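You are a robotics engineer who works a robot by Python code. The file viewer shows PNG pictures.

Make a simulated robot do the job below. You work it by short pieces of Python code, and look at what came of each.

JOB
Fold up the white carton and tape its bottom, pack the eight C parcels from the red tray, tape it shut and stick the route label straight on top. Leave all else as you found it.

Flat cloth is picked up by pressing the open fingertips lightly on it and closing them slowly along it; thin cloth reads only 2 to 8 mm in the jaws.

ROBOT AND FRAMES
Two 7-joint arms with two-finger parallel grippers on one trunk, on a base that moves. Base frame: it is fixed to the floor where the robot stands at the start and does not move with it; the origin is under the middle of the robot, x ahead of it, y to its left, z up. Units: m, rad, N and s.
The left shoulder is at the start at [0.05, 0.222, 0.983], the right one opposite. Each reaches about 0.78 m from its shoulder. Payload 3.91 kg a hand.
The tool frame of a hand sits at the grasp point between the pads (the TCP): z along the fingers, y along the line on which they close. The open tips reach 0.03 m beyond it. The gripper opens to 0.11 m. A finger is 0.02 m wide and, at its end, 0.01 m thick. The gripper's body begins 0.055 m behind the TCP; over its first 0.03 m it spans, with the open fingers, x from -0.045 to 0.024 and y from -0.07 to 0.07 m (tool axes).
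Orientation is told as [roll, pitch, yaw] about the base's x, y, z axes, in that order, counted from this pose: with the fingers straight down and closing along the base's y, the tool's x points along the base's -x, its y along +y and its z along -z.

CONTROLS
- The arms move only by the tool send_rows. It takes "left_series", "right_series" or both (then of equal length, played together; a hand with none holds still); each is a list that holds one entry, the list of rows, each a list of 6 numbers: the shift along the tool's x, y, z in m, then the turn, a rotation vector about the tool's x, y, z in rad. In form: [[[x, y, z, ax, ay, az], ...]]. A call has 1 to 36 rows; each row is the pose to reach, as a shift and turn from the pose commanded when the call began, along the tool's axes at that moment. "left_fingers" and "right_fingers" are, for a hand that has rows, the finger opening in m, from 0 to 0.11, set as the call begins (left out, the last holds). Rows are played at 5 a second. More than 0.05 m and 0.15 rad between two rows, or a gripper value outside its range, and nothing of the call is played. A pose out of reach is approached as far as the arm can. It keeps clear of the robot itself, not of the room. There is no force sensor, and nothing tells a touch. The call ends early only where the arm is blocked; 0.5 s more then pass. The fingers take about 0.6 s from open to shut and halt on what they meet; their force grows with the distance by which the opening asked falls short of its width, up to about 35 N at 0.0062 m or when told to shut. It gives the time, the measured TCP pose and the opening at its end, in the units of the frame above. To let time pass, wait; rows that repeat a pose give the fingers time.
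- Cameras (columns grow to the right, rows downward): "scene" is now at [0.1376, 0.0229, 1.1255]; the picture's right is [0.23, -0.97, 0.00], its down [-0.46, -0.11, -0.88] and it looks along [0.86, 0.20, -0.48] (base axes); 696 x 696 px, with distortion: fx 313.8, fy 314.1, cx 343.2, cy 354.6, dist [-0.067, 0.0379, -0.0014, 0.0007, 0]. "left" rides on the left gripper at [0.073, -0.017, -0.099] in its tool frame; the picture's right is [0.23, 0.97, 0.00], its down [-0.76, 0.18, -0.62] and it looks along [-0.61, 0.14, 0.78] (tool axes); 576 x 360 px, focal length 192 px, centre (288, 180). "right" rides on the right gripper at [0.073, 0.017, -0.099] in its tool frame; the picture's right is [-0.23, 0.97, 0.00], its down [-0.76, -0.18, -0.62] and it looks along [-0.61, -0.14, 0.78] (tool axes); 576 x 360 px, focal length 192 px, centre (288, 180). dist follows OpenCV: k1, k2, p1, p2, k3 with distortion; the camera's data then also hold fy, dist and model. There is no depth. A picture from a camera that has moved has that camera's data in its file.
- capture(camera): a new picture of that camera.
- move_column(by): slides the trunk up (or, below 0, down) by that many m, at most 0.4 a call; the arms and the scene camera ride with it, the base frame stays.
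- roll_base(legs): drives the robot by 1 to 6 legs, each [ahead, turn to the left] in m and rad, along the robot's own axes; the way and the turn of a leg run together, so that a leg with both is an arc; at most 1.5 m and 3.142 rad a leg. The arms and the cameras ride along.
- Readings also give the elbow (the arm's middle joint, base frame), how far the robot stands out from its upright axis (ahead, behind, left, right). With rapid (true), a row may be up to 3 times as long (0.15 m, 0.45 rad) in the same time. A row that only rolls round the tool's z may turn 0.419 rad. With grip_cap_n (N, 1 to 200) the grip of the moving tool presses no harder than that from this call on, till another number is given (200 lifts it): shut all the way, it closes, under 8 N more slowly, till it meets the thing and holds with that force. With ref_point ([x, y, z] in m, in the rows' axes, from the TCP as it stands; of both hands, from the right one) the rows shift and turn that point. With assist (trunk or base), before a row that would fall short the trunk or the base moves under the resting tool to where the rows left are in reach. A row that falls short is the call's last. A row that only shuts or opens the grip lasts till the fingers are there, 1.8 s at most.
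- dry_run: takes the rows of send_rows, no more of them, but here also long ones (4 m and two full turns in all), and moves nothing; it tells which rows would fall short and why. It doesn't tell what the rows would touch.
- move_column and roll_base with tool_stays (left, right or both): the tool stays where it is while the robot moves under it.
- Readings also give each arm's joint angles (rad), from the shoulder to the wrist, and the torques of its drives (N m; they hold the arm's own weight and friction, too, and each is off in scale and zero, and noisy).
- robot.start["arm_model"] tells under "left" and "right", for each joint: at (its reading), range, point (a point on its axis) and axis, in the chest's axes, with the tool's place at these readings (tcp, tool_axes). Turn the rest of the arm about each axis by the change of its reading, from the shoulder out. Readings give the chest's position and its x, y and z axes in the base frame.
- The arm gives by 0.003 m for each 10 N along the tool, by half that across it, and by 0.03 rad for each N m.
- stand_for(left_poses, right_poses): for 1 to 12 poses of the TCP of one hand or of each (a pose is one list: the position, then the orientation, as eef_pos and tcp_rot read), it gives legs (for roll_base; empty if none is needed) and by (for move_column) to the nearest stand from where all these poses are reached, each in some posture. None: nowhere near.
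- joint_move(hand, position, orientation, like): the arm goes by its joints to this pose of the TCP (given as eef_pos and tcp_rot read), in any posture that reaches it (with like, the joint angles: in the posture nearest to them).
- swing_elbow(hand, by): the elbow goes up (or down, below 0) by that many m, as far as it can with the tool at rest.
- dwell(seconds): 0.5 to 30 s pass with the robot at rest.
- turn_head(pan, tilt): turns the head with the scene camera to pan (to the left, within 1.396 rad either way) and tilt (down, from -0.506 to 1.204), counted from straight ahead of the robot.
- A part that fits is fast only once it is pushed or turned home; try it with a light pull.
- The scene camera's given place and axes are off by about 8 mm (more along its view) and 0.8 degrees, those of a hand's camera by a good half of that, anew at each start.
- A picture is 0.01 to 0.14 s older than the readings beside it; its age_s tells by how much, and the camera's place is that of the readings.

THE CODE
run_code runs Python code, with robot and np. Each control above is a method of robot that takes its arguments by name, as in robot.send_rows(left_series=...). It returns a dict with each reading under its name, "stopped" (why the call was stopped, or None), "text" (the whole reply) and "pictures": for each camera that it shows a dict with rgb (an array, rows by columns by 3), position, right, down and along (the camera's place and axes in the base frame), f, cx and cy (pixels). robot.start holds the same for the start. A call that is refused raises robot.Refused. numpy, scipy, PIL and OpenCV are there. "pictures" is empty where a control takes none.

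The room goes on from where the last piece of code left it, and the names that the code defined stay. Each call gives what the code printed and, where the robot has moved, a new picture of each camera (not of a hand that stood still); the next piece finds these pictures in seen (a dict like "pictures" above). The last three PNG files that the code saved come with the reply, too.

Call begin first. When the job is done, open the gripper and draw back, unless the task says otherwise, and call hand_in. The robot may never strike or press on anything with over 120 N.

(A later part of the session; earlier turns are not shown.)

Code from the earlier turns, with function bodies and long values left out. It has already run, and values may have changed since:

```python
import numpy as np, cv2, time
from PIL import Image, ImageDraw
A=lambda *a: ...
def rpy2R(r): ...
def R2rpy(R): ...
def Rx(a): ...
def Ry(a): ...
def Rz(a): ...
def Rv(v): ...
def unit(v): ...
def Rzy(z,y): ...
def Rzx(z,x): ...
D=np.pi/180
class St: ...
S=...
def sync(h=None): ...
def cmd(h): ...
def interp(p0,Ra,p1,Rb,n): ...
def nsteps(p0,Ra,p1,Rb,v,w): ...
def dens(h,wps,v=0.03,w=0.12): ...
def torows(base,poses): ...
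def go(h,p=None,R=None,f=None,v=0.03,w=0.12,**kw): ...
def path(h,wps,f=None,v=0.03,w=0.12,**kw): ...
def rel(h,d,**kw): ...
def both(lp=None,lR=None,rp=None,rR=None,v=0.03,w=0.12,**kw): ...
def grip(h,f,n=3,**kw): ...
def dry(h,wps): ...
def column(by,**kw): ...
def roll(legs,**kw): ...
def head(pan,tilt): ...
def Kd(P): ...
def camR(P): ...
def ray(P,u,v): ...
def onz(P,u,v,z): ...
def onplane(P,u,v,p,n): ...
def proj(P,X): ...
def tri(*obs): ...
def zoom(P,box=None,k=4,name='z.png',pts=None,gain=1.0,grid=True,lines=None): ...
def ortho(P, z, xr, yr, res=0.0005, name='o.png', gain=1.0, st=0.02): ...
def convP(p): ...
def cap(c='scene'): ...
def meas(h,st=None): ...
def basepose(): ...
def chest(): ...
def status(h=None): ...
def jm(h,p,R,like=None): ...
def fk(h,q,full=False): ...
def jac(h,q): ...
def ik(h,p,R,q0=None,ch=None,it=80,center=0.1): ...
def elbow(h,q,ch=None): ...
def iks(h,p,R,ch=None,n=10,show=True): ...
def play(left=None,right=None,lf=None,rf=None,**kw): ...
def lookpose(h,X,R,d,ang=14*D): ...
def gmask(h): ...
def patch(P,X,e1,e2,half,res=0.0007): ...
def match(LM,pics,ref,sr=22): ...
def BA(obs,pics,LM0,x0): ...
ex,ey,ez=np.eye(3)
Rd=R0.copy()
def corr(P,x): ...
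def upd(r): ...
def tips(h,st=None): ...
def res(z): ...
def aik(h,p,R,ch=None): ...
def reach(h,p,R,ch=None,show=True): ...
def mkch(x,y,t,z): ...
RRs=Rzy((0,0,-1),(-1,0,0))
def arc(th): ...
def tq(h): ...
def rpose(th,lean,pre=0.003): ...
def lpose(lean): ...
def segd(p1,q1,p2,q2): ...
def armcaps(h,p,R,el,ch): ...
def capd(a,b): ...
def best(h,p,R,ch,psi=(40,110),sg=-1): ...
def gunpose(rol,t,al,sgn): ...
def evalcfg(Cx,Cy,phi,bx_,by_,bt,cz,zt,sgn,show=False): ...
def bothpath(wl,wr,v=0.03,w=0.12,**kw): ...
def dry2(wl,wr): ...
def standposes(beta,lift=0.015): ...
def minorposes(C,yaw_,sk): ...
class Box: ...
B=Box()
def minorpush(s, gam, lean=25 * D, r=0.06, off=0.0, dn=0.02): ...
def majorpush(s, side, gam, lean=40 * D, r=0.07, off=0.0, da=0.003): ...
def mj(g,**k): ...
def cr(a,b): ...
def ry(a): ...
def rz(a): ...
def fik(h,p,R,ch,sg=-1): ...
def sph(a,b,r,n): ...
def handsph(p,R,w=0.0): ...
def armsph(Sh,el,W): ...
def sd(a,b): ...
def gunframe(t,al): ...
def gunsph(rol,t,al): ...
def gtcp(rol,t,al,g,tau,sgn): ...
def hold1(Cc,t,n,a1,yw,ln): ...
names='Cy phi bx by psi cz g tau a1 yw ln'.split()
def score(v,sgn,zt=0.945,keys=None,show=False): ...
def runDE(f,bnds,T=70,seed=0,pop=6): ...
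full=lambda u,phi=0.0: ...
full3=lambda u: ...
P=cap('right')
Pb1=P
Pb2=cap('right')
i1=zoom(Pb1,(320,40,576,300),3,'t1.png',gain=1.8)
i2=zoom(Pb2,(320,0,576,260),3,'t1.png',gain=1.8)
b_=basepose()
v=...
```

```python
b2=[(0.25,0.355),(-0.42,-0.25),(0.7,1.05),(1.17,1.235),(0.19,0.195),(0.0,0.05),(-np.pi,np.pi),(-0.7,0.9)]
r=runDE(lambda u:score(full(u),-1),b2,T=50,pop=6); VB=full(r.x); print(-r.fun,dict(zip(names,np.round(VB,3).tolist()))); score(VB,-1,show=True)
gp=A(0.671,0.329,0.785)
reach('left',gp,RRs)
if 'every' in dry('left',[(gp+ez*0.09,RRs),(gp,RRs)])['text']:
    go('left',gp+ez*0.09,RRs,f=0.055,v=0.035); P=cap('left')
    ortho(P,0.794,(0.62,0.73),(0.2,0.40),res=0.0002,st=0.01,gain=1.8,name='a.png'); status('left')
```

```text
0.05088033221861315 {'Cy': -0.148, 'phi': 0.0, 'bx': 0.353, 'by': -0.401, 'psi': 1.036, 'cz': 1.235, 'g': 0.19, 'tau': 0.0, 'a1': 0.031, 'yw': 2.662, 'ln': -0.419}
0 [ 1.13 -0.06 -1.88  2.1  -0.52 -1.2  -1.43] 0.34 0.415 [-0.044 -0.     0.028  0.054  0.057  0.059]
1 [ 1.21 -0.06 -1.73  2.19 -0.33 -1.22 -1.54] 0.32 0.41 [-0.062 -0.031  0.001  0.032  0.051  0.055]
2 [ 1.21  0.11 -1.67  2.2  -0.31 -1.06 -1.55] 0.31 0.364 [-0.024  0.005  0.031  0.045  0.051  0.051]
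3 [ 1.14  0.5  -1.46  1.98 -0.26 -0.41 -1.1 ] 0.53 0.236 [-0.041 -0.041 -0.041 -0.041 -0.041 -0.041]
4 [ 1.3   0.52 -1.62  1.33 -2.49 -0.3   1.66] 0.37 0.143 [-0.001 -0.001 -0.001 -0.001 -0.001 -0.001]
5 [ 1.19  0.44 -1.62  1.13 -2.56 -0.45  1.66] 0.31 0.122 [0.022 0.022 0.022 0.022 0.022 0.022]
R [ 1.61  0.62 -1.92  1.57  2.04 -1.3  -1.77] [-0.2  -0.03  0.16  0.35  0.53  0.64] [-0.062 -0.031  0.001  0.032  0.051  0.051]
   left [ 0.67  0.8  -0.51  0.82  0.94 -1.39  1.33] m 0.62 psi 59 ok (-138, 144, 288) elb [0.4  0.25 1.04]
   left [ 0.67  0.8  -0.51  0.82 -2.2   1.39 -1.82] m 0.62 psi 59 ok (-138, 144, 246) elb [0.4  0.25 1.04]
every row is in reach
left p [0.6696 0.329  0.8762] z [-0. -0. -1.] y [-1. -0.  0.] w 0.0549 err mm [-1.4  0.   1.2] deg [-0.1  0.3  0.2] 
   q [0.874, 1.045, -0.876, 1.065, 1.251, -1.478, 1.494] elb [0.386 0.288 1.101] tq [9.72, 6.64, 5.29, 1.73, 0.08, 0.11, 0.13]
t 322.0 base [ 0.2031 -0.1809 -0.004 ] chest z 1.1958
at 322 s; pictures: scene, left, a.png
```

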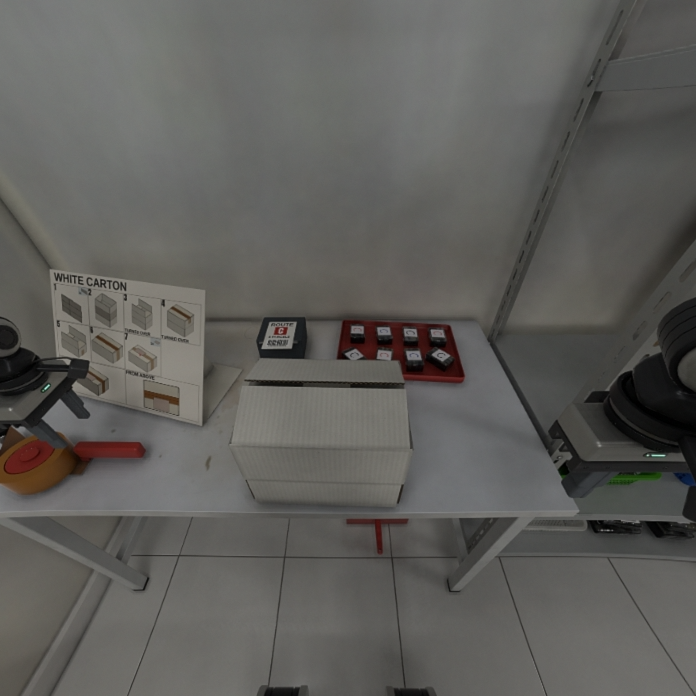

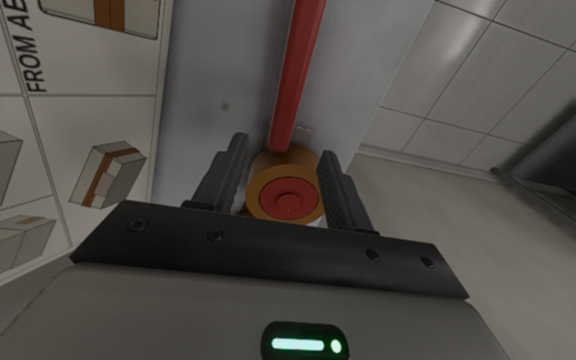

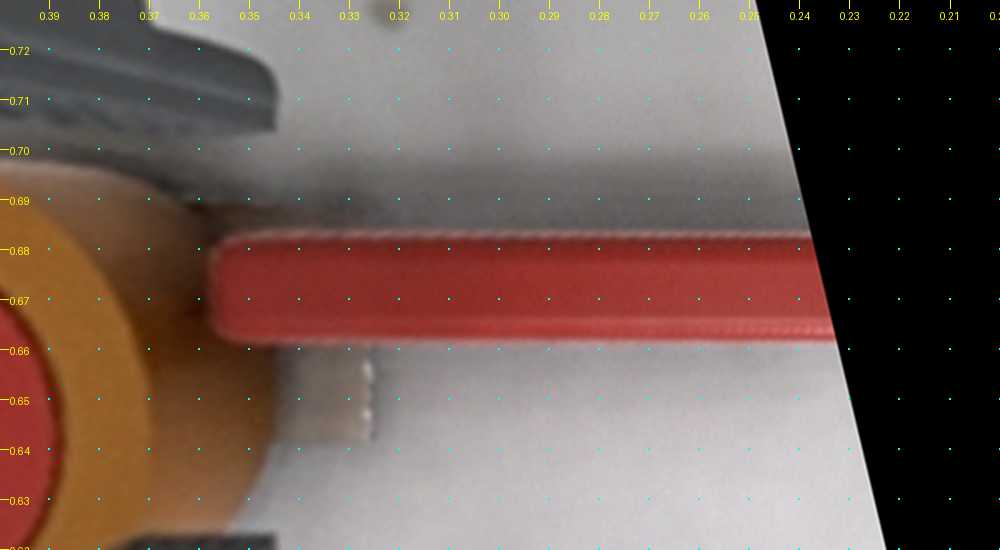

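```python
gp=A(0.6725,0.329,0.784)
go('left',gp,RRs,v=0.012); status('left')
grip('left',0.0,n=5); status('left'); S.gun_grasp=meas('left'); Pg0=cap('left')
rel('left',(0,0,0.04),v=0.008); robot.dwell(seconds=1); status('left'); Pg1=cap('left')
Image.fromarray(np.clip(np.hstack([Pg0['rgb'][:240,170:410],Pg1['rgb'][:240,170:410]])*1.8,0,255).astype('uint8')).resize((1440,720),Image.BICUBIC).save('a.png')
```

```text
left p [0.6715 0.3305 0.7841] z [-0.01 -0.   -1.  ] y [-1.   -0.    0.01] w 0.0549 err mm [-1.   1.5  0.1] deg [-0.1  0.3  0.1] 
   q [0.798, 0.881, -0.888, 0.794, 1.206, -1.285, 1.375] elb [0.404 0.255 1.064] tq [11.23, 6.2, 4.43, 1.88, 0.14, 0.08, 0.09]
t 323.9 base [ 0.2031 -0.1809 -0.004 ] chest z 1.1958
left p [0.6726 0.3301 0.7849] z [ 0. -0. -1.] y [-1.  0. -0.] w 0.0216 err mm [0.1 1.1 0.9] deg [-0.1 -0.1 -0. ] 
   q [0.792, 0.887, -0.885, 0.805, 1.208, -1.279, 1.379] elb [0.406 0.26  1.063] tq [10.93, 6.22, 4.36, 1.52, 0.22, -0.11, 0.07]
t 325.3 base [ 0.2031 -0.1809 -0.004 ] chest z 1.1958
left p [0.6725 0.3304 0.8252] z [-0. -0. -1.] y [-1.  0.  0.] w 0.0216 err mm [0.  1.4 1.2] deg [-0.2  0.2 -0.2] 
   q [0.815, 0.96, -0.864, 0.932, 1.213, -1.375, 1.433] elb [0.398 0.277 1.078] tq [12.48, 6.99, 5.73, 1.85, -0.14, -0.06, 0.04]
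t 326.7 base [ 0.2031 -0.1809 -0.004 ] chest z 1.1958
at 328 s; pictures: scene, left, a.png
```

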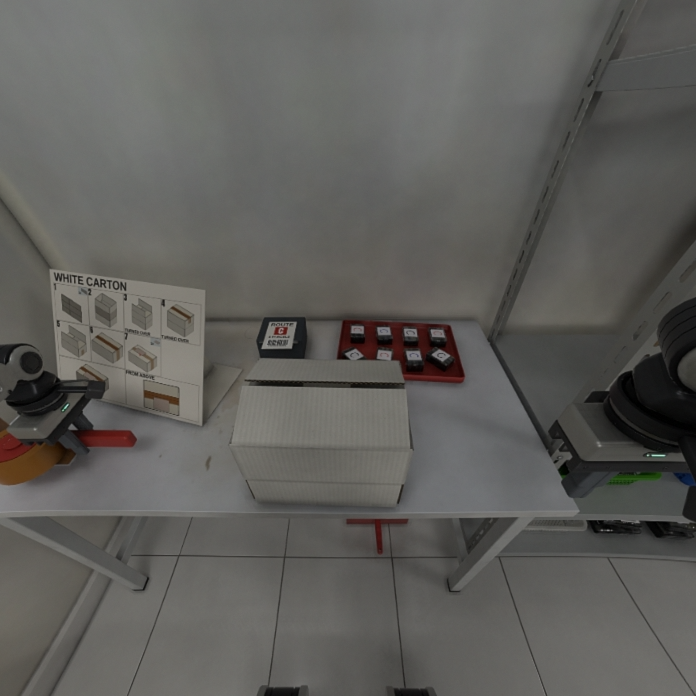

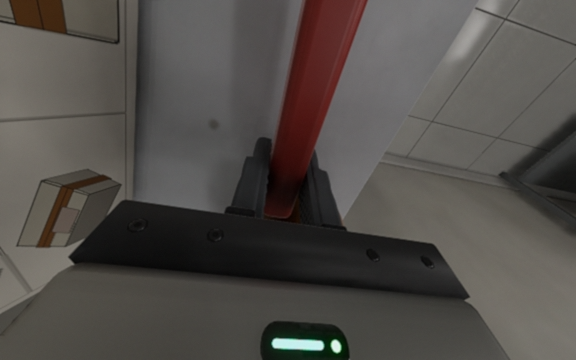

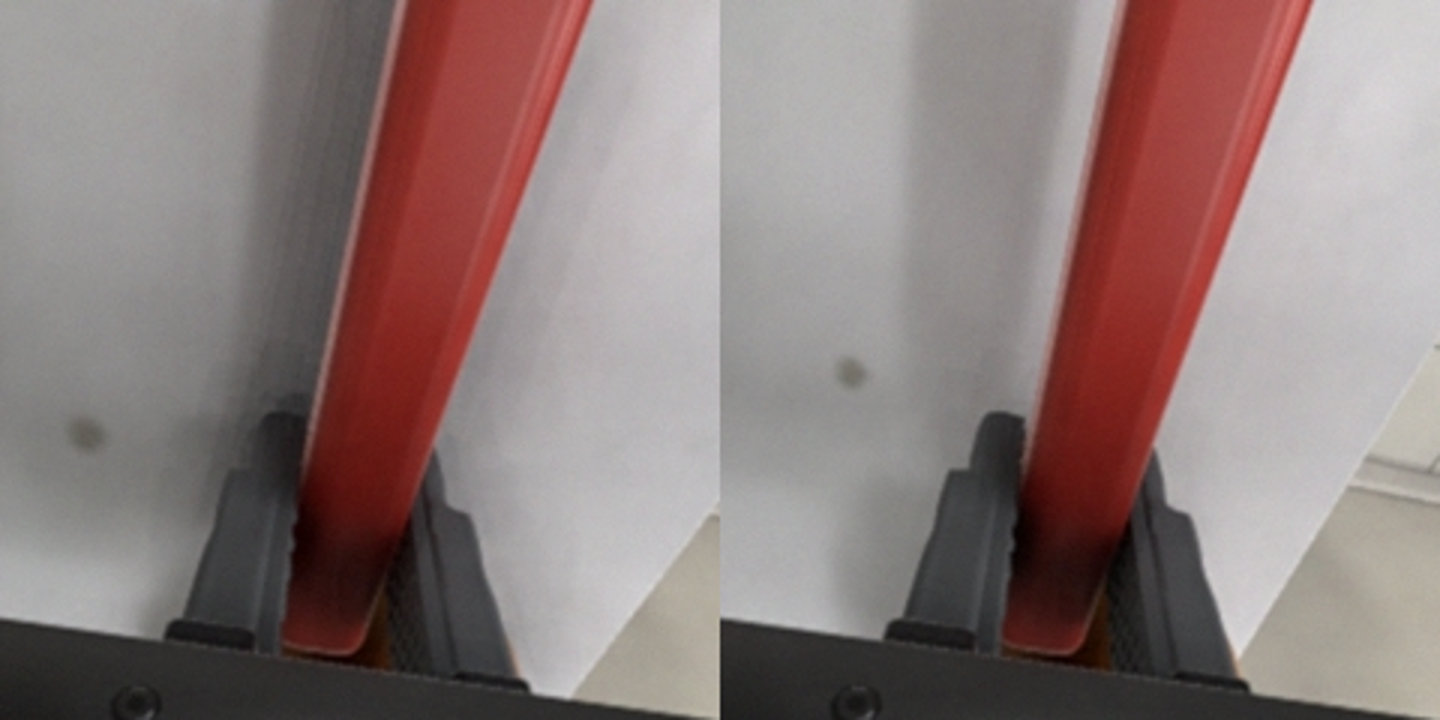

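```python
ROL=A(-0.192,-0.031,0.006)
def gunR(h,tg): return np.column_stack([-h,-tg,cr(h,tg)])
def gp_(rol,R): return np.array(rol,float)-R@ROL,R
Ri=Rz(-140*D)@RRs
wp=[((0.62,0.30,0.95),RRs),((0.55,0.22,1.08),RRs),((0.52,0.17,1.10),Rz(-70*D)@RRs),((0.50,0.08,1.12),Rv(-25*D*ey)@Ri)]
wp[-1]=((0.54,0.08,1.11),Rv(-15*D*ey)@Ri)
if 'every' in dry('left',wp)['text']:
    path('left',wp,v=0.03,w=0.1); status('left')
    p,R=meas('left'); rol=p+R@ROL; head(0.15,0.7); P=cap(); u,v=proj(P,rol)[0]; print(rol,u,v)
    zoom(P,(u-70,v-50,u+50,v+70),10,'a.png',gain=1.8,pts=[rol,rol-R[:,2]*0.025,rol+R[:,2]*0.025])
```

```text
every row is in reach
left p [0.5404 0.0799 1.11  ] z [ 0.26  0.   -0.97] y [0.74 0.65 0.2 ] w 0.0216 err mm [ 0.4 -0.1  0. ] deg [ 0.  -0.2  0.3] 
   q [1.311, 1.223, -0.831, 2.354, 1.618, -1.864, 0.208] elb [0.367 0.312 1.174] tq [7.79, 1.17, 6.17, -1.15, -0.49, 0.54, 0.13]
t 335.9 base [ 0.2031 -0.1809 -0.004 ] chest z 1.1906
[ 0.6392 -0.0865  1.1303] 314.2796690994335 309.382735483909
at 337 s; pictures: scene, left, a.png
```

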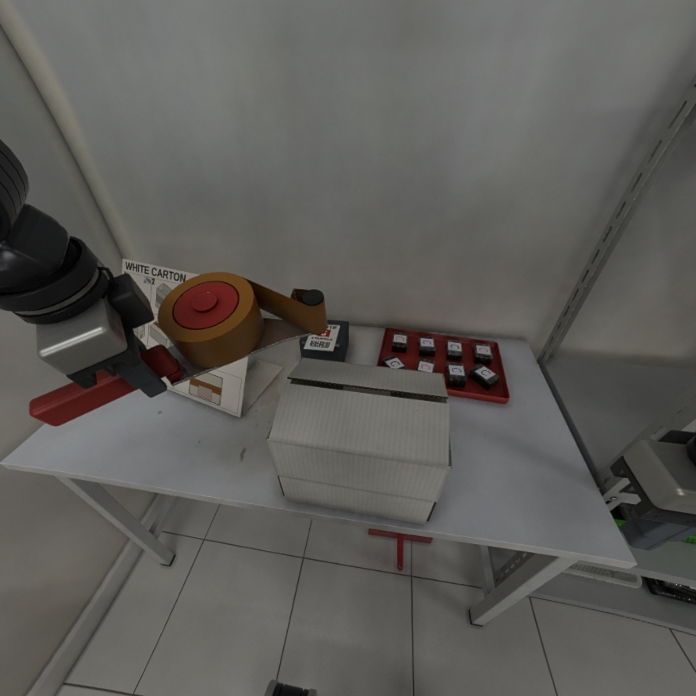

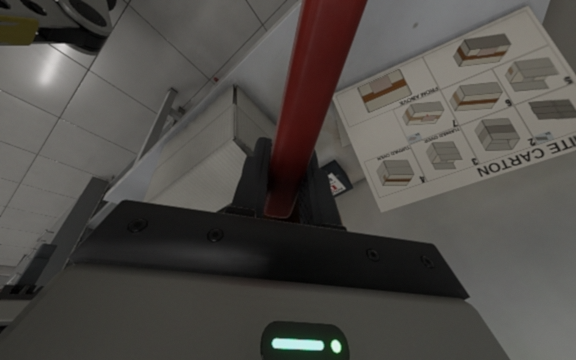

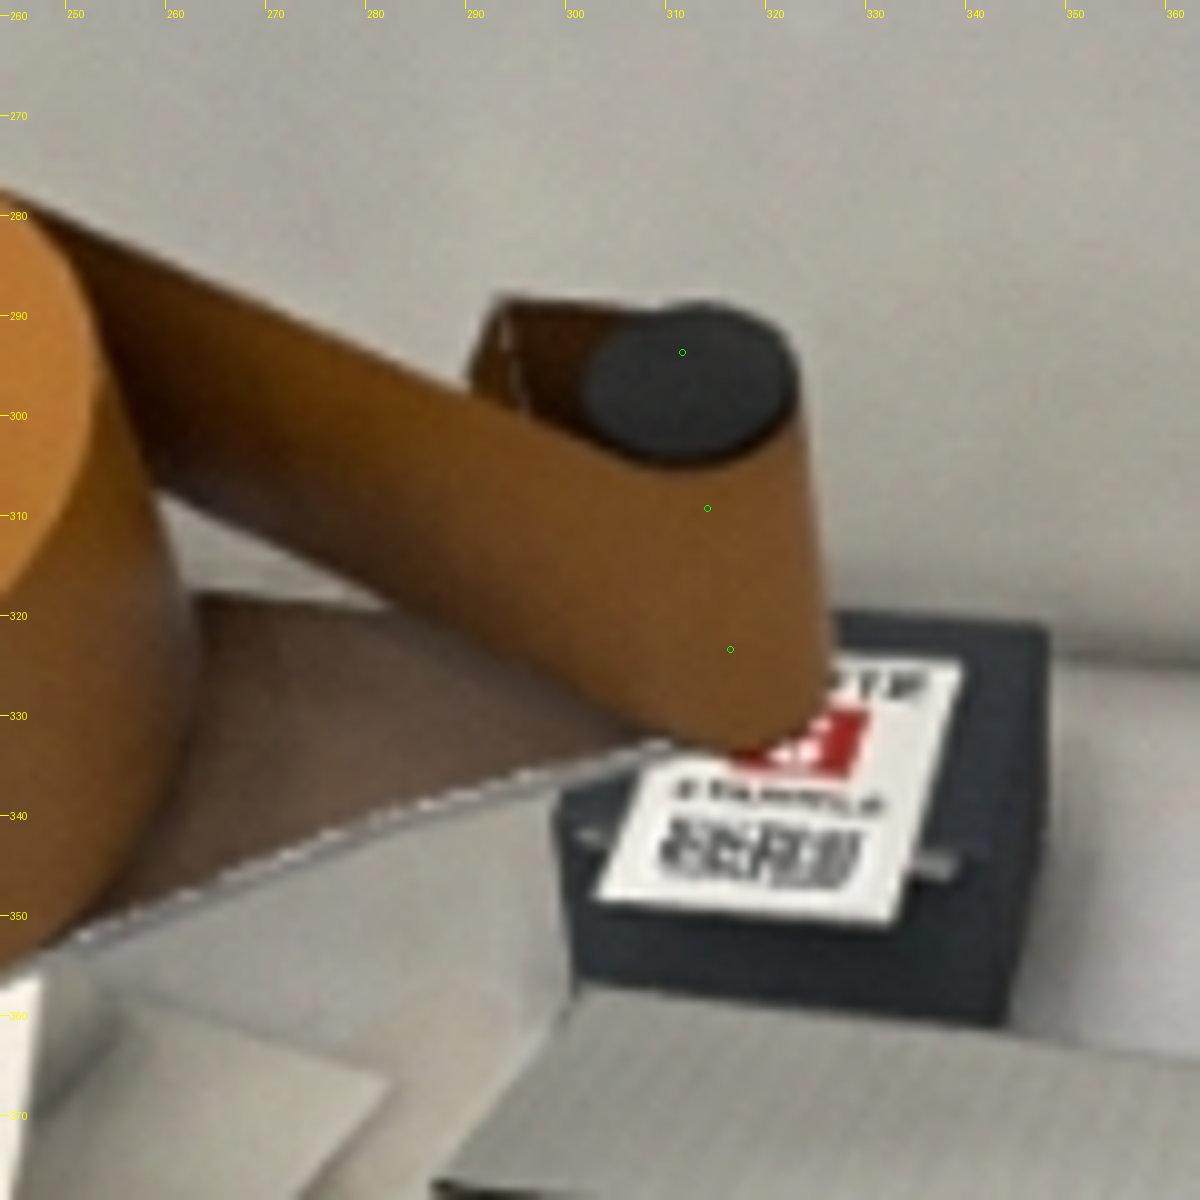

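```python
print([np.round(onz(Pb2,*uv,0),2) for uv in [(576,50),(520,105),(480,160),(470,153)]])
ob1=(cap(),meas('left'))
def gunP(rol,al,t=ey):
    h,tg=gunframe(t,al*D); return gp_(rol,gunR(h,tg))
wp=[((0.58,0.20,1.08),Rz(-60*D)@RRs),((0.62,0.22,1.05),RRs),gunP((0.66,0.16,0.88),-20),gunP((0.66,0.12,0.86),10)]
dry('left',wp)
wp2=[gunP((0.68,0.08,1.0),90),gunP((0.68,0.10,0.88),40)]
dry('left',wp2)
head(1.39,0.5); a=cap(); head(-1.39,0.5); b=cap(); head(0.3,0.7)
Image.fromarray(np.hstack([a['rgb'],b['rgb']])).save('a.png')
```

```text
[array([-0.91, -0.03,  0.  ]), array([-0.86,  0.25,  0.  ]), array([-0.9 ,  0.76,  0.  ]), array([-0.77,  0.64,  0.  ])]
left hand would fall short: row 3 (row 3: joint 3, 6 at its end (1 is at the shoulder); short by 0.038 m and 1.152 rad; another posture of the arm reaches the last pose; with assist the robot looks for a place from which the rows are in reach)
every row is in reach
at 344 s; pictures: scene, a.png
```

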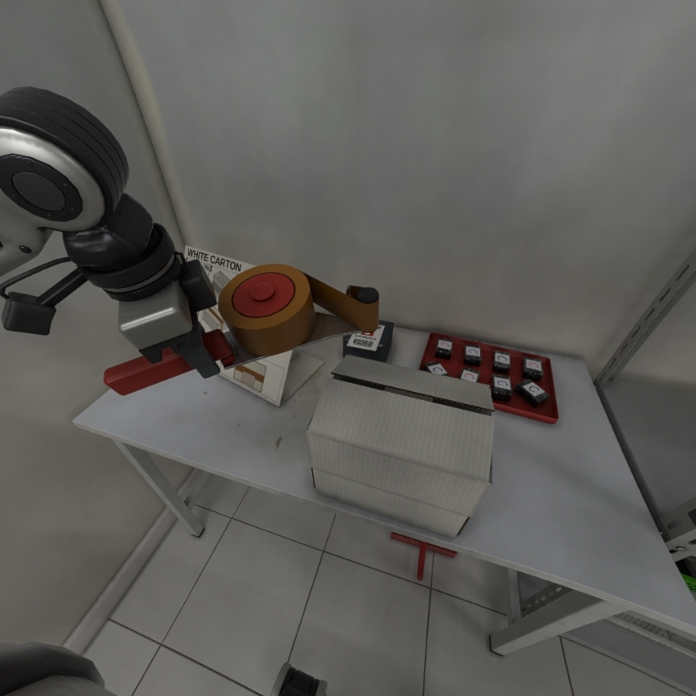

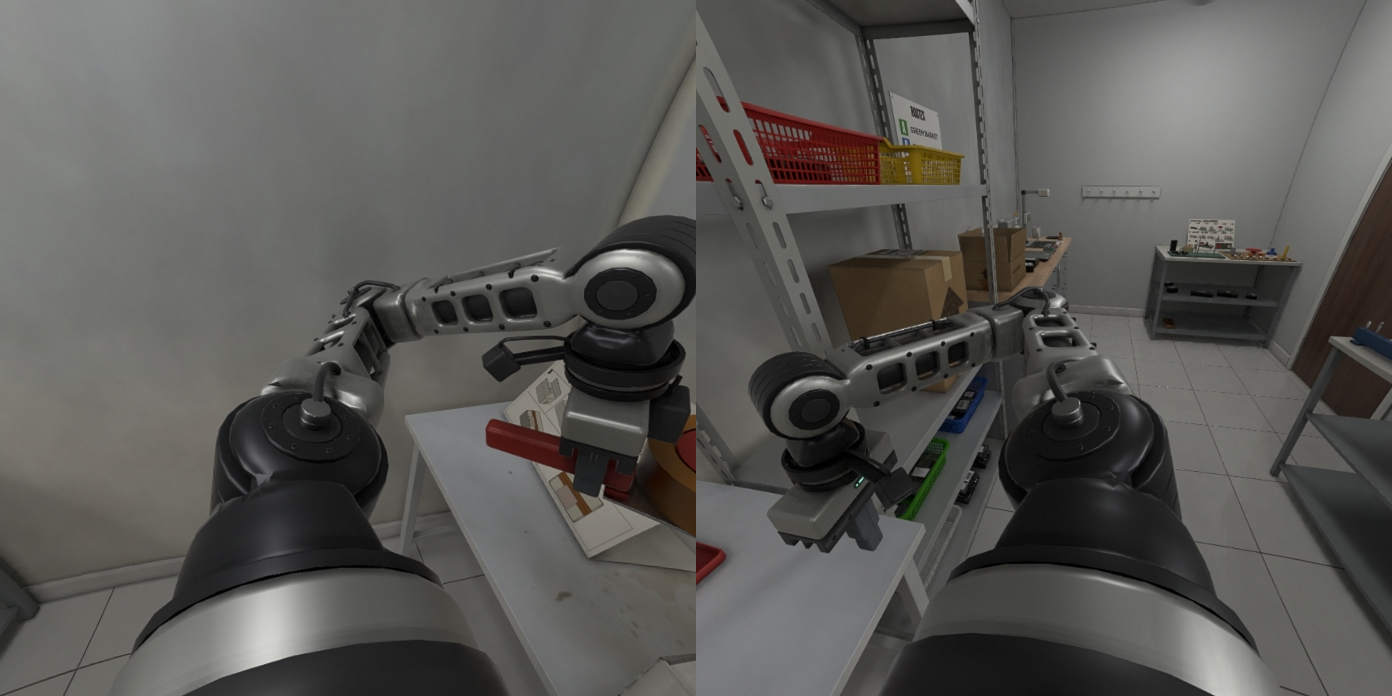

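```python
path('left',wp2,v=0.03,w=0.1); status('left'); ob2=(cap(),meas('left'))
ok='every' in dry('left',[gunP((0.68,0.07,0.87),0)])['text']
if ok: go('left',*gunP((0.68,0.07,0.87),0),w=0.1)
ob3=(cap(),meas('left'))
ims=[]
for P,(p,R) in (ob1,ob2,ob3):
    rol=p+R@ROL; u,v=proj(P,rol)[0]; print(int(u-30),int(v-35))
    ims.append(np.array(zoom(P,(int(u-30),int(v-35),int(u-30)+60,int(v-35)+65),10,'a.png',gain=2.0,pts=[rol-R[:,2]*0.0255,rol+R[:,2]*0.0255])))
Image.fromarray(np.hstack(ims)).save('a.png')
```

```text
left p [0.674  0.1985 1.0462] z [ 1. -0.  0.] y [-0.   -0.77  0.64] w 0.0216 err mm [ 0.  -1.2 -0.8] deg [ 0.  -0.1 -0.3] 
   q [0.981, 1.583, -1.541, 2.143, -0.873, -0.771, -0.164] elb [0.266 0.338 1.184] tq [7.49, 5.21, 8.36, 1.98, -0.54, -1.09, 0.29]
t 349.7 base [ 0.2031 -0.1809 -0.004 ] chest z 1.1906
every row is in reach
284 275
242 359
259 368
at 352 s; pictures: scene, left, a.png
```

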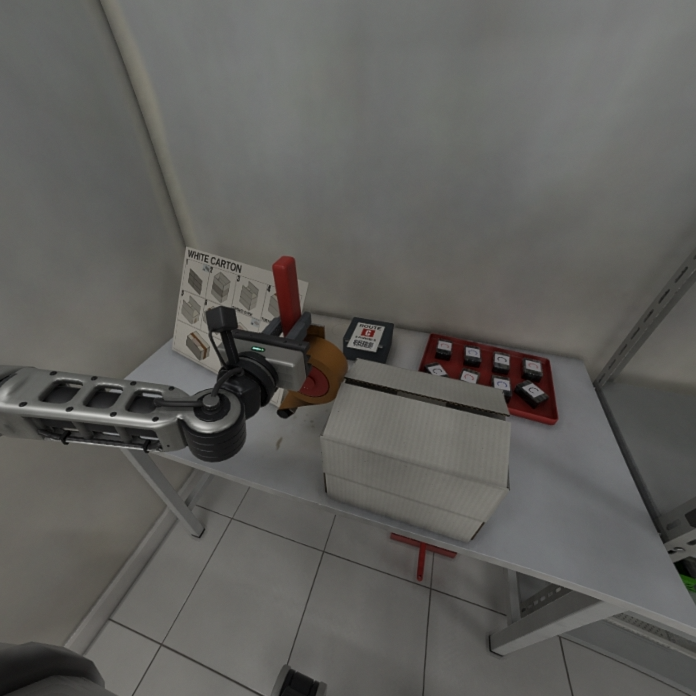

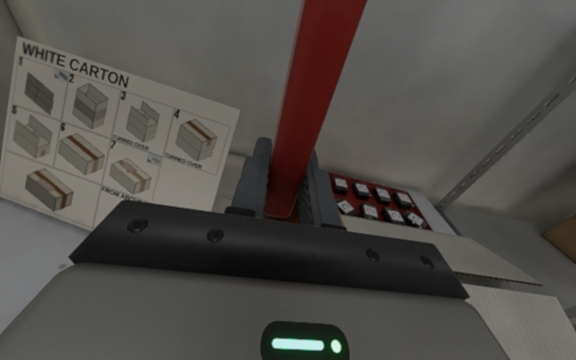

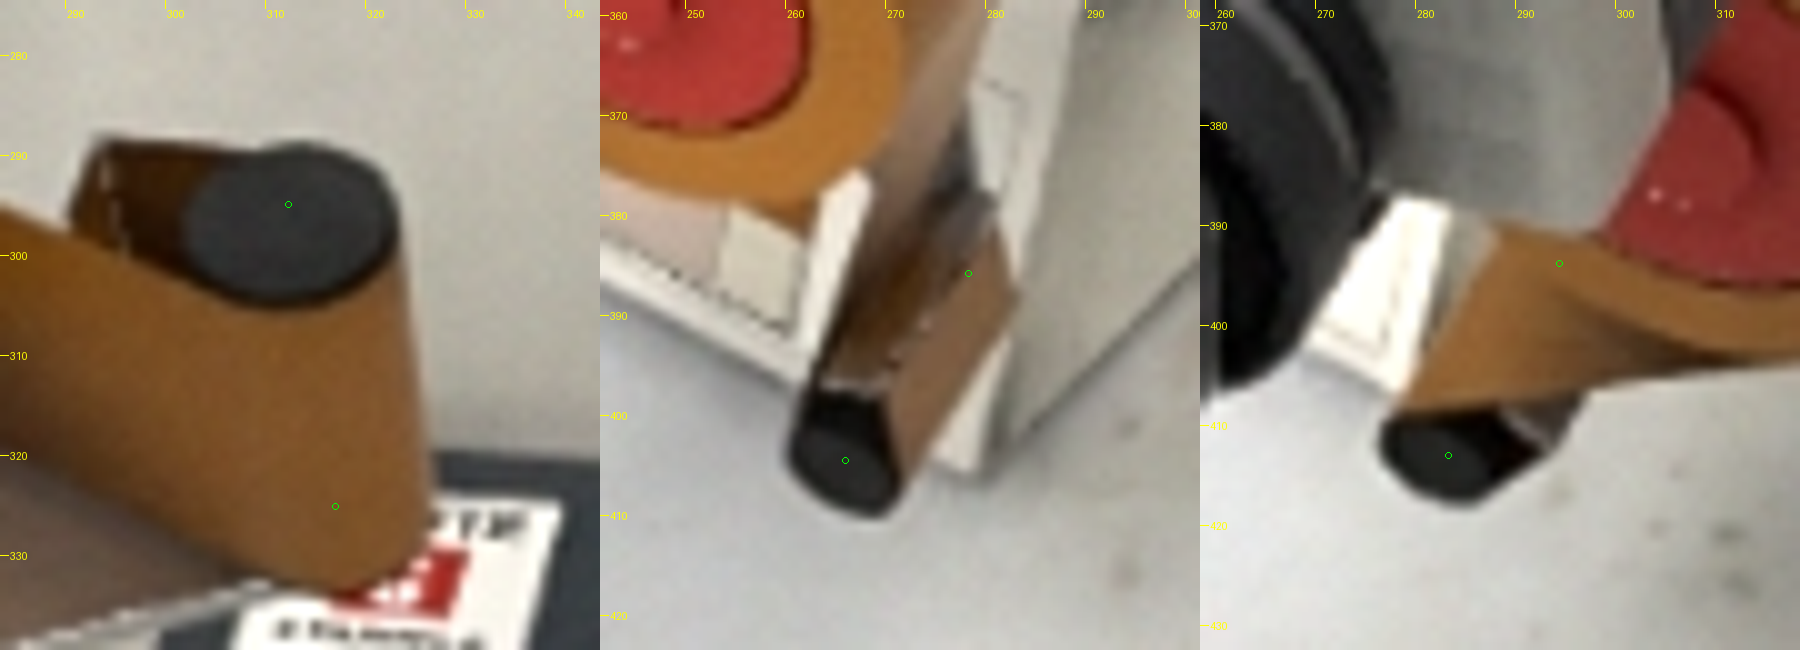

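```python
path('left',[gunP((0.68,0.13,0.88),5),gunP((0.66,0.13,0.95),30)],v=0.02)
head(0,0.72); P=cap()
ortho(P,0.945,(0.55,0.80),(-0.35,0.0),res=0.0003,name='a.png',gain=1.5)
zoom(P,(220,330,470,520),5,'b.png',gain=1.5)
```

```text
at 356 s; pictures: scene, left, a.png, b.png
```

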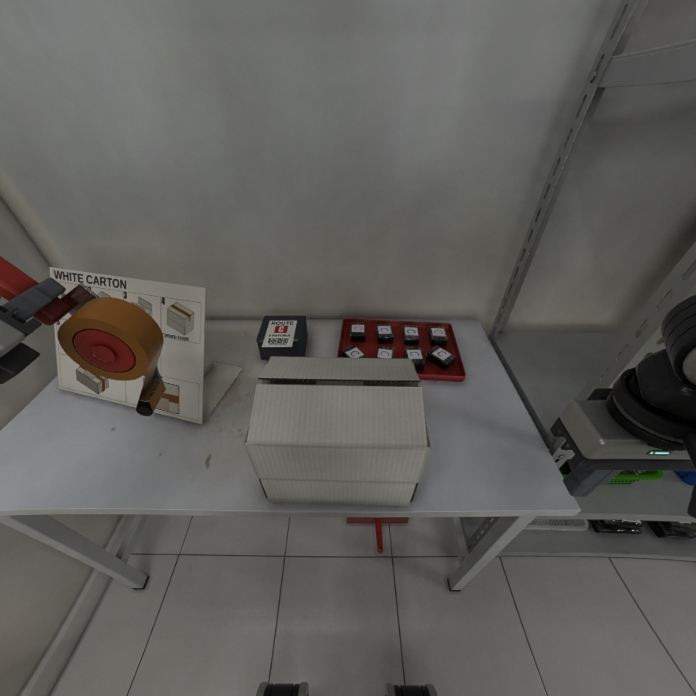

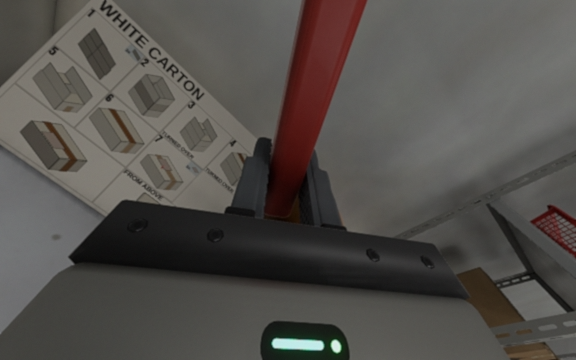

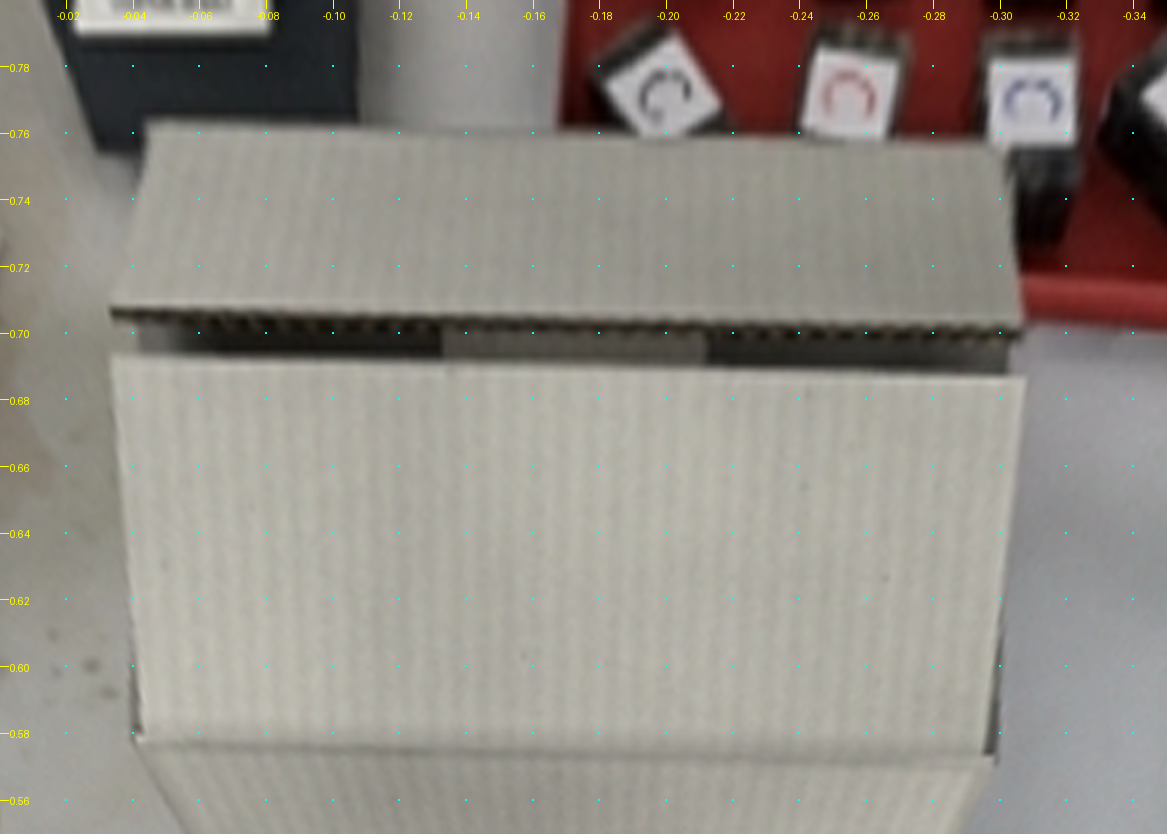

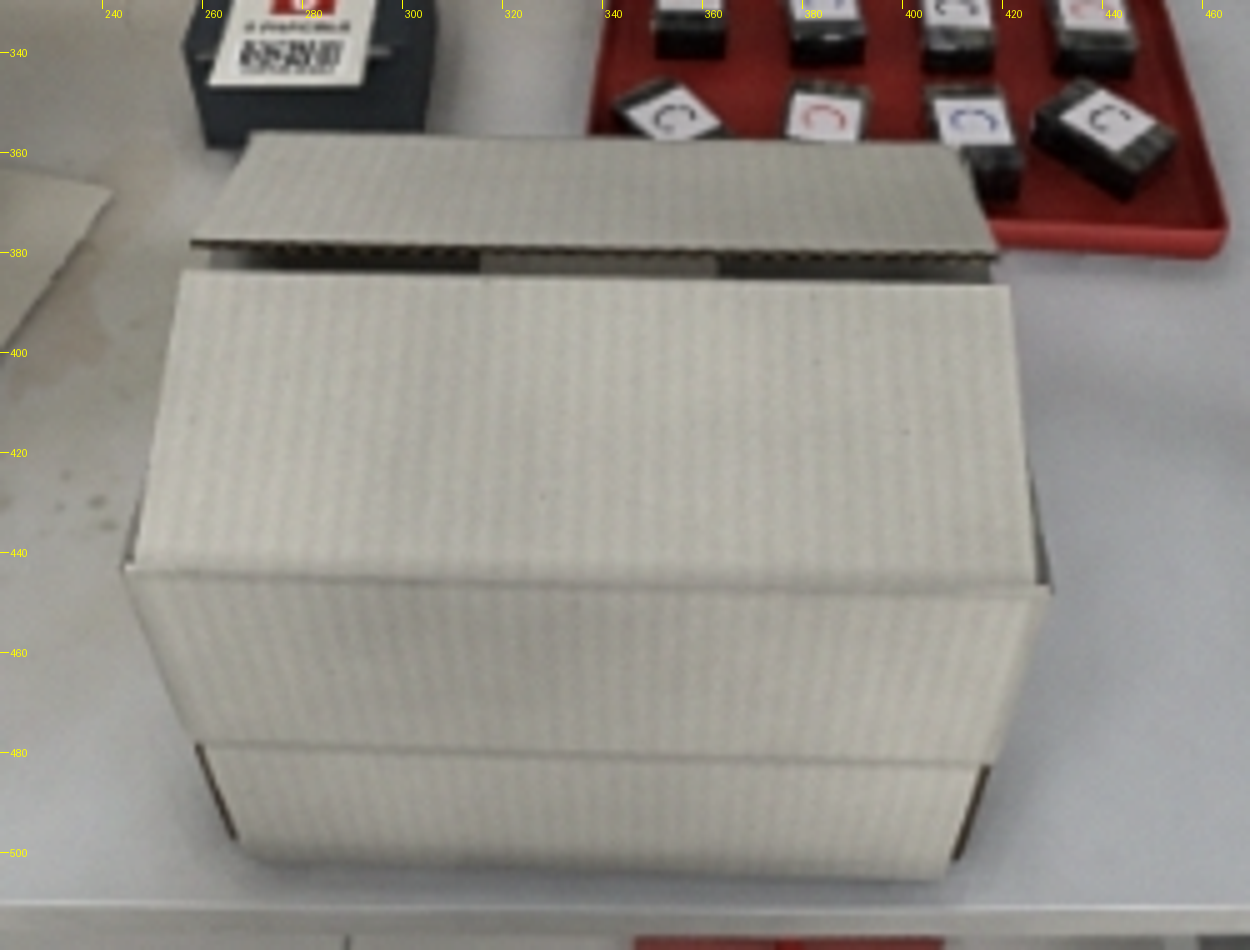

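```python
def tvec(phi): return A(np.sin(phi),np.cos(phi),0)
def pushpose(E,phi,off=0):
    t=tvec(phi); R=Rzx(-np.cos(25*D)*ez+np.sin(25*D)*t,-t-ez)
    return A(E[0],E[1],0.865)-t*off-R@A(-0.01,0,0.03),R
go('left',*gunP((0.66,0.17,0.98),35),v=0.02)
E=A(0.664,-0.303,0); phi=0.024; tr=[]
for k in range(14):
    phi+=0.16/14; E=E+tvec(phi+0.05)*0.06/14; tr.append(pushpose(E,phi))
a=pushpose(A(0.664,-0.303,0),0.024,0.02)
if 'every' in dry('right',[(a[0]+A(0,-0.03,0.08),a[1]),a,tr[-1]])['text']:
    path('right',[(a[0]+A(0,-0.03,0.08),a[1]),a],f=0.10,v=0.03)
    go('right',*pushpose(A(0.664,-0.303,0),0.024),v=0.005)
    play(right=tr); rel('right',-tvec(phi)*0.04,v=0.01); rel('right',(0,-0.03,0.10))
P=cap(); ortho(P,0.945,(0.55,0.84),(-0.30,0.08),res=0.0003,name='a.png',gain=1.5)
```

```text
every row is in reach
at 368 s; pictures: scene, right, left, a.png
```

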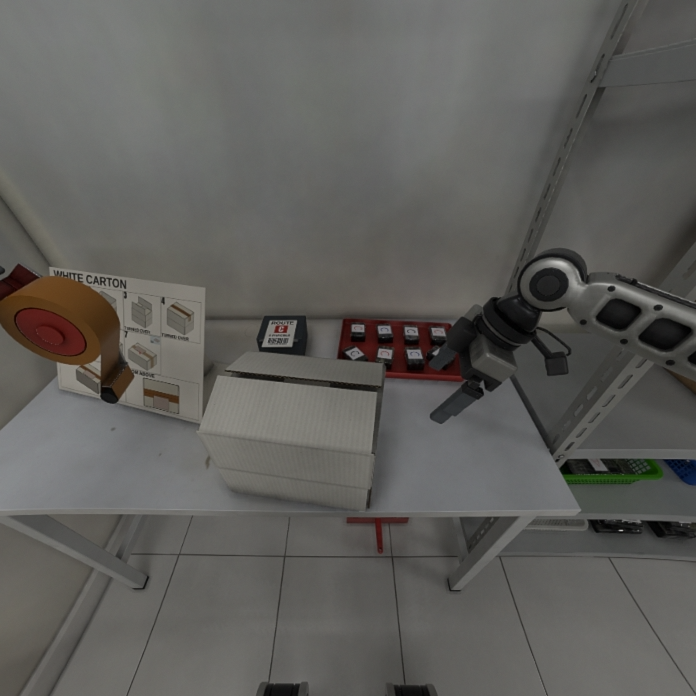

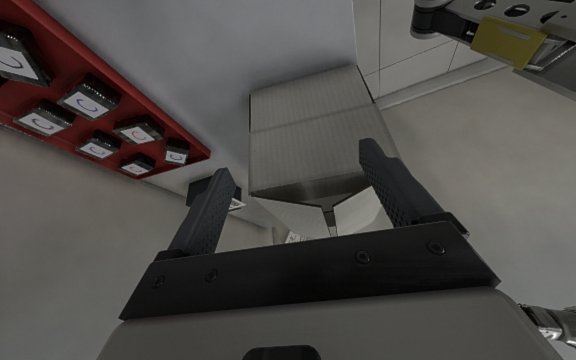

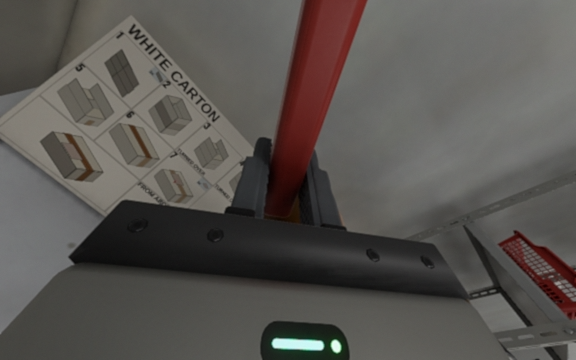

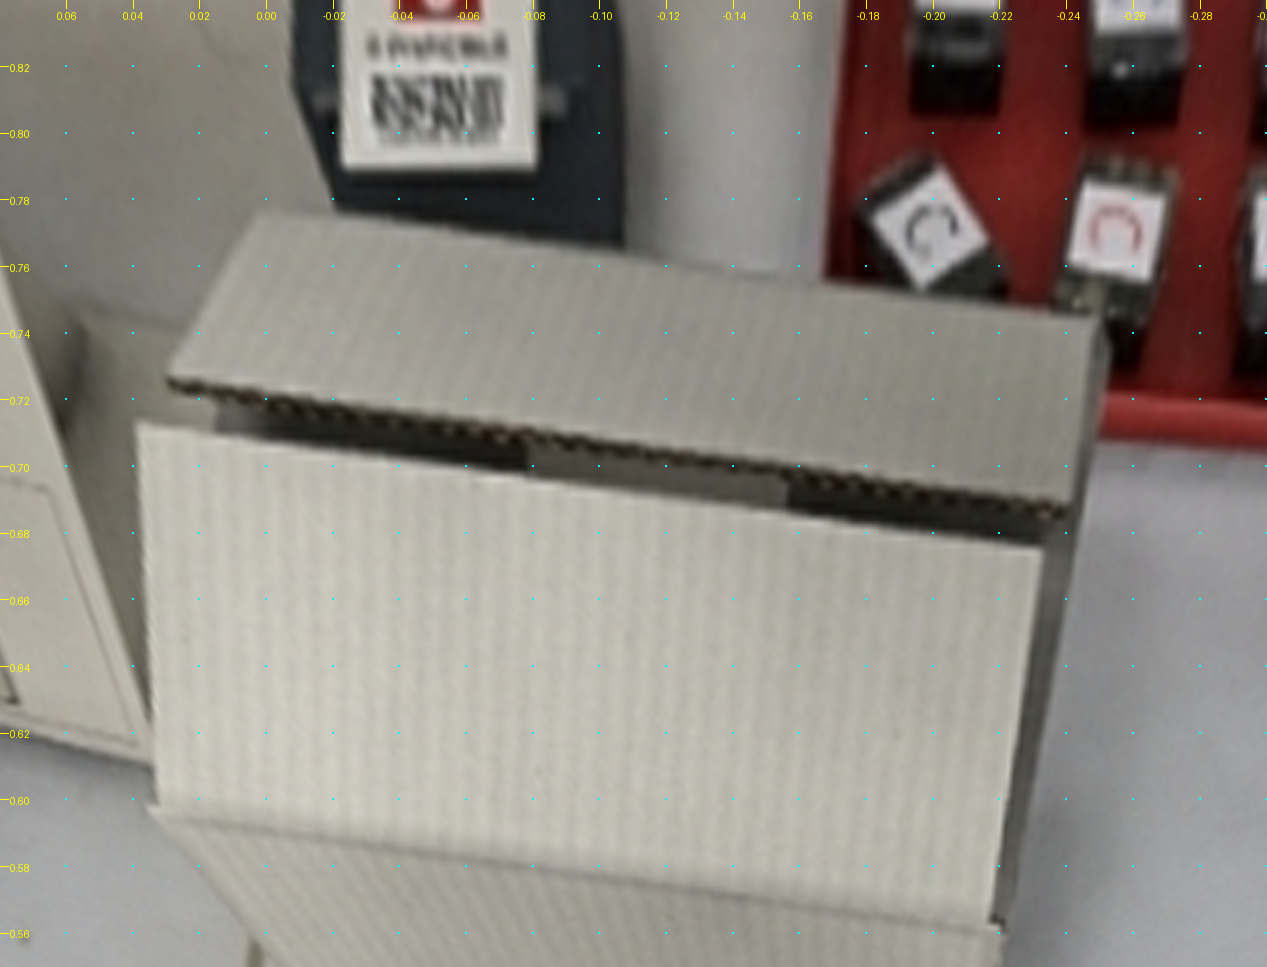

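```python
def fpush(E,phi,off=0):
    t=tvec(phi); n=A(t[1],-t[0],0); R=Rzx(-np.cos(25*D)*ez+np.sin(25*D)*n,-n-ez)
    return A(E[0],E[1],0.865)-n*off-R@A(-0.01,0,0.03),R
E=A(0.579,-0.094,0); phi=0.135; a=fpush(E,phi,0.025); tr=[fpush(E+A(0.033,-0.010,0)*k/10,phi+0.07*k/10) for k in range(11)]
wp=[((0.53,-0.34,1.0),Ry(-15*D)@Rz(30*D)@Rd),(a[0]+A(-0.02,0,0.03),a[1]),a]
if 'every' in dry('right',wp+[tr[-1]])['text']:
    path('right',wp,f=0.11,v=0.03); go('right',*tr[0],v=0.005); play(right=tr[1:]); rel('right',(-0.04,0,0.01),v=0.01)
    go('right',(0.55,-0.33,1.07),Rd,f=0.08)
P=cap(); ortho(P,0.945,(0.55,0.84),(-0.30,0.08),res=0.0003,name='a.png',gain=1.5)
```

```text
every row is in reach
at 380 s; pictures: scene, right, a.png
```

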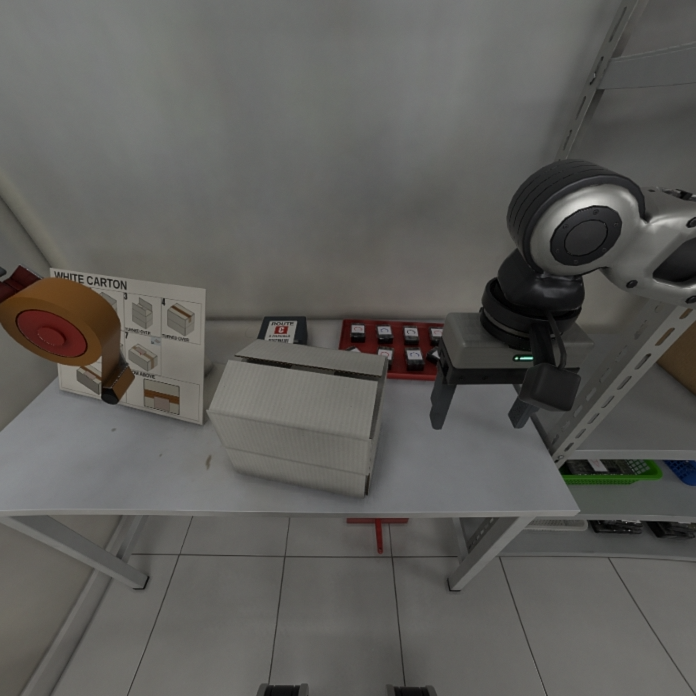

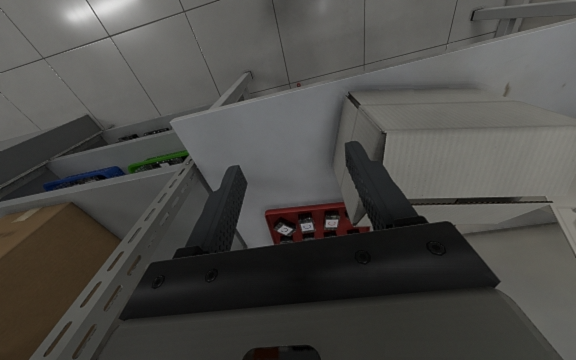

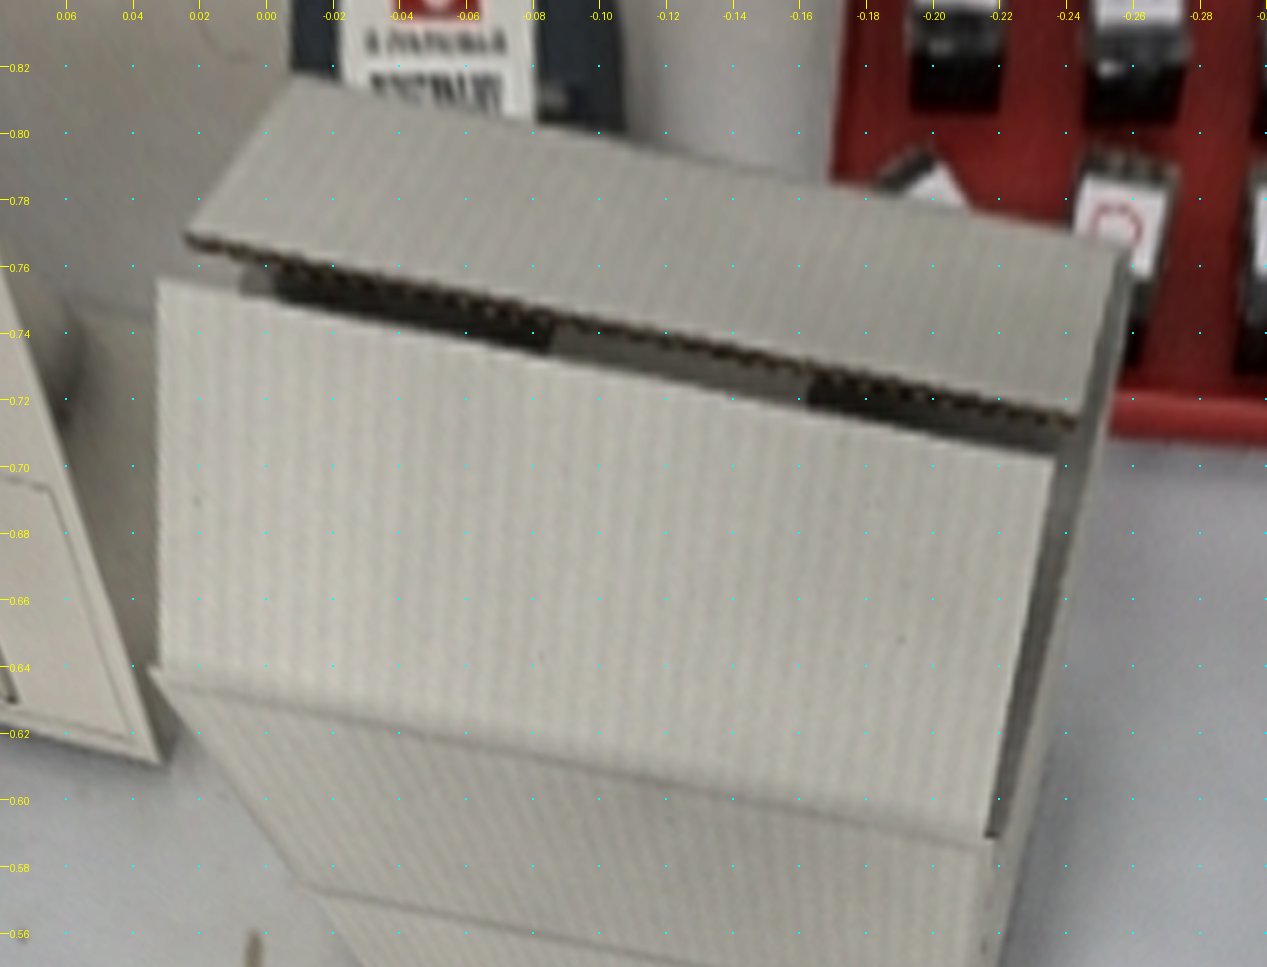

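```python
B.c=A(0.702,-0.113,0.945); B.phi=0.206; B.t=tvec(B.phi); B.n=A(B.t[1],-B.t[0],0)
wp=[gunP((0.66,0.03,1.03),35)]
if 'every' in dry('left',wp)['text']: path('left',wp,v=0.02)
go('right',(0.62,-0.38,1.07),Rd)
column(0.045); status(); print(S.last['text'].split('\n')[-6:])
```

```text
every row is in reach
left p [0.6529 0.1163 1.2489] z [ 1. -0.  0.] y [-0.   -0.82  0.57] w 0.0216 err mm [0. 0. 0.] deg [0. 0. 0.] 
   q [1.189, 1.566, -1.136, 2.499, 0.063, -0.937, -1.002] elb [0.278 0.336 1.239] tq [7.33, 2.04, 7.87, -0.2, -1.07, 0.05, 0.27]
right p [ 0.6213 -0.3809  1.1161] z [ 0. -0. -1.] y [-0.  1. -0.] w 0.0801 err mm [0. 0. 0.] deg [0. 0. 0.] 
   q [1.573, 0.843, -1.344, 1.894, 1.642, -1.787, 1.054] elb [ 0.463 -0.617  1.243] tq [15.92, -0.13, 4.1, -0.59, 0.07, -0.02, 0.05]
t 383.8 base [ 0.2031 -0.1809 -0.004 ] chest z 1.238
['trunk travel left (down, up): [-0.481, 0.002]', 'robot x, y, heading: [0.2606, -0.0779, 0.433]', 'stands out: [0.479, 0.293, 0.582, 0.497]', 'chest position: [0.2623, -0.079, 1.238]', 'chest axes: [[0.9072, 0.4208, -0.0005], [-0.4208, 0.9072, -0.0002], [0.0004, 0.0004, 1.0]]', 'head pan, tilt: [0.002, 0.721]']
at 384 s; pictures: scene, right, left
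```

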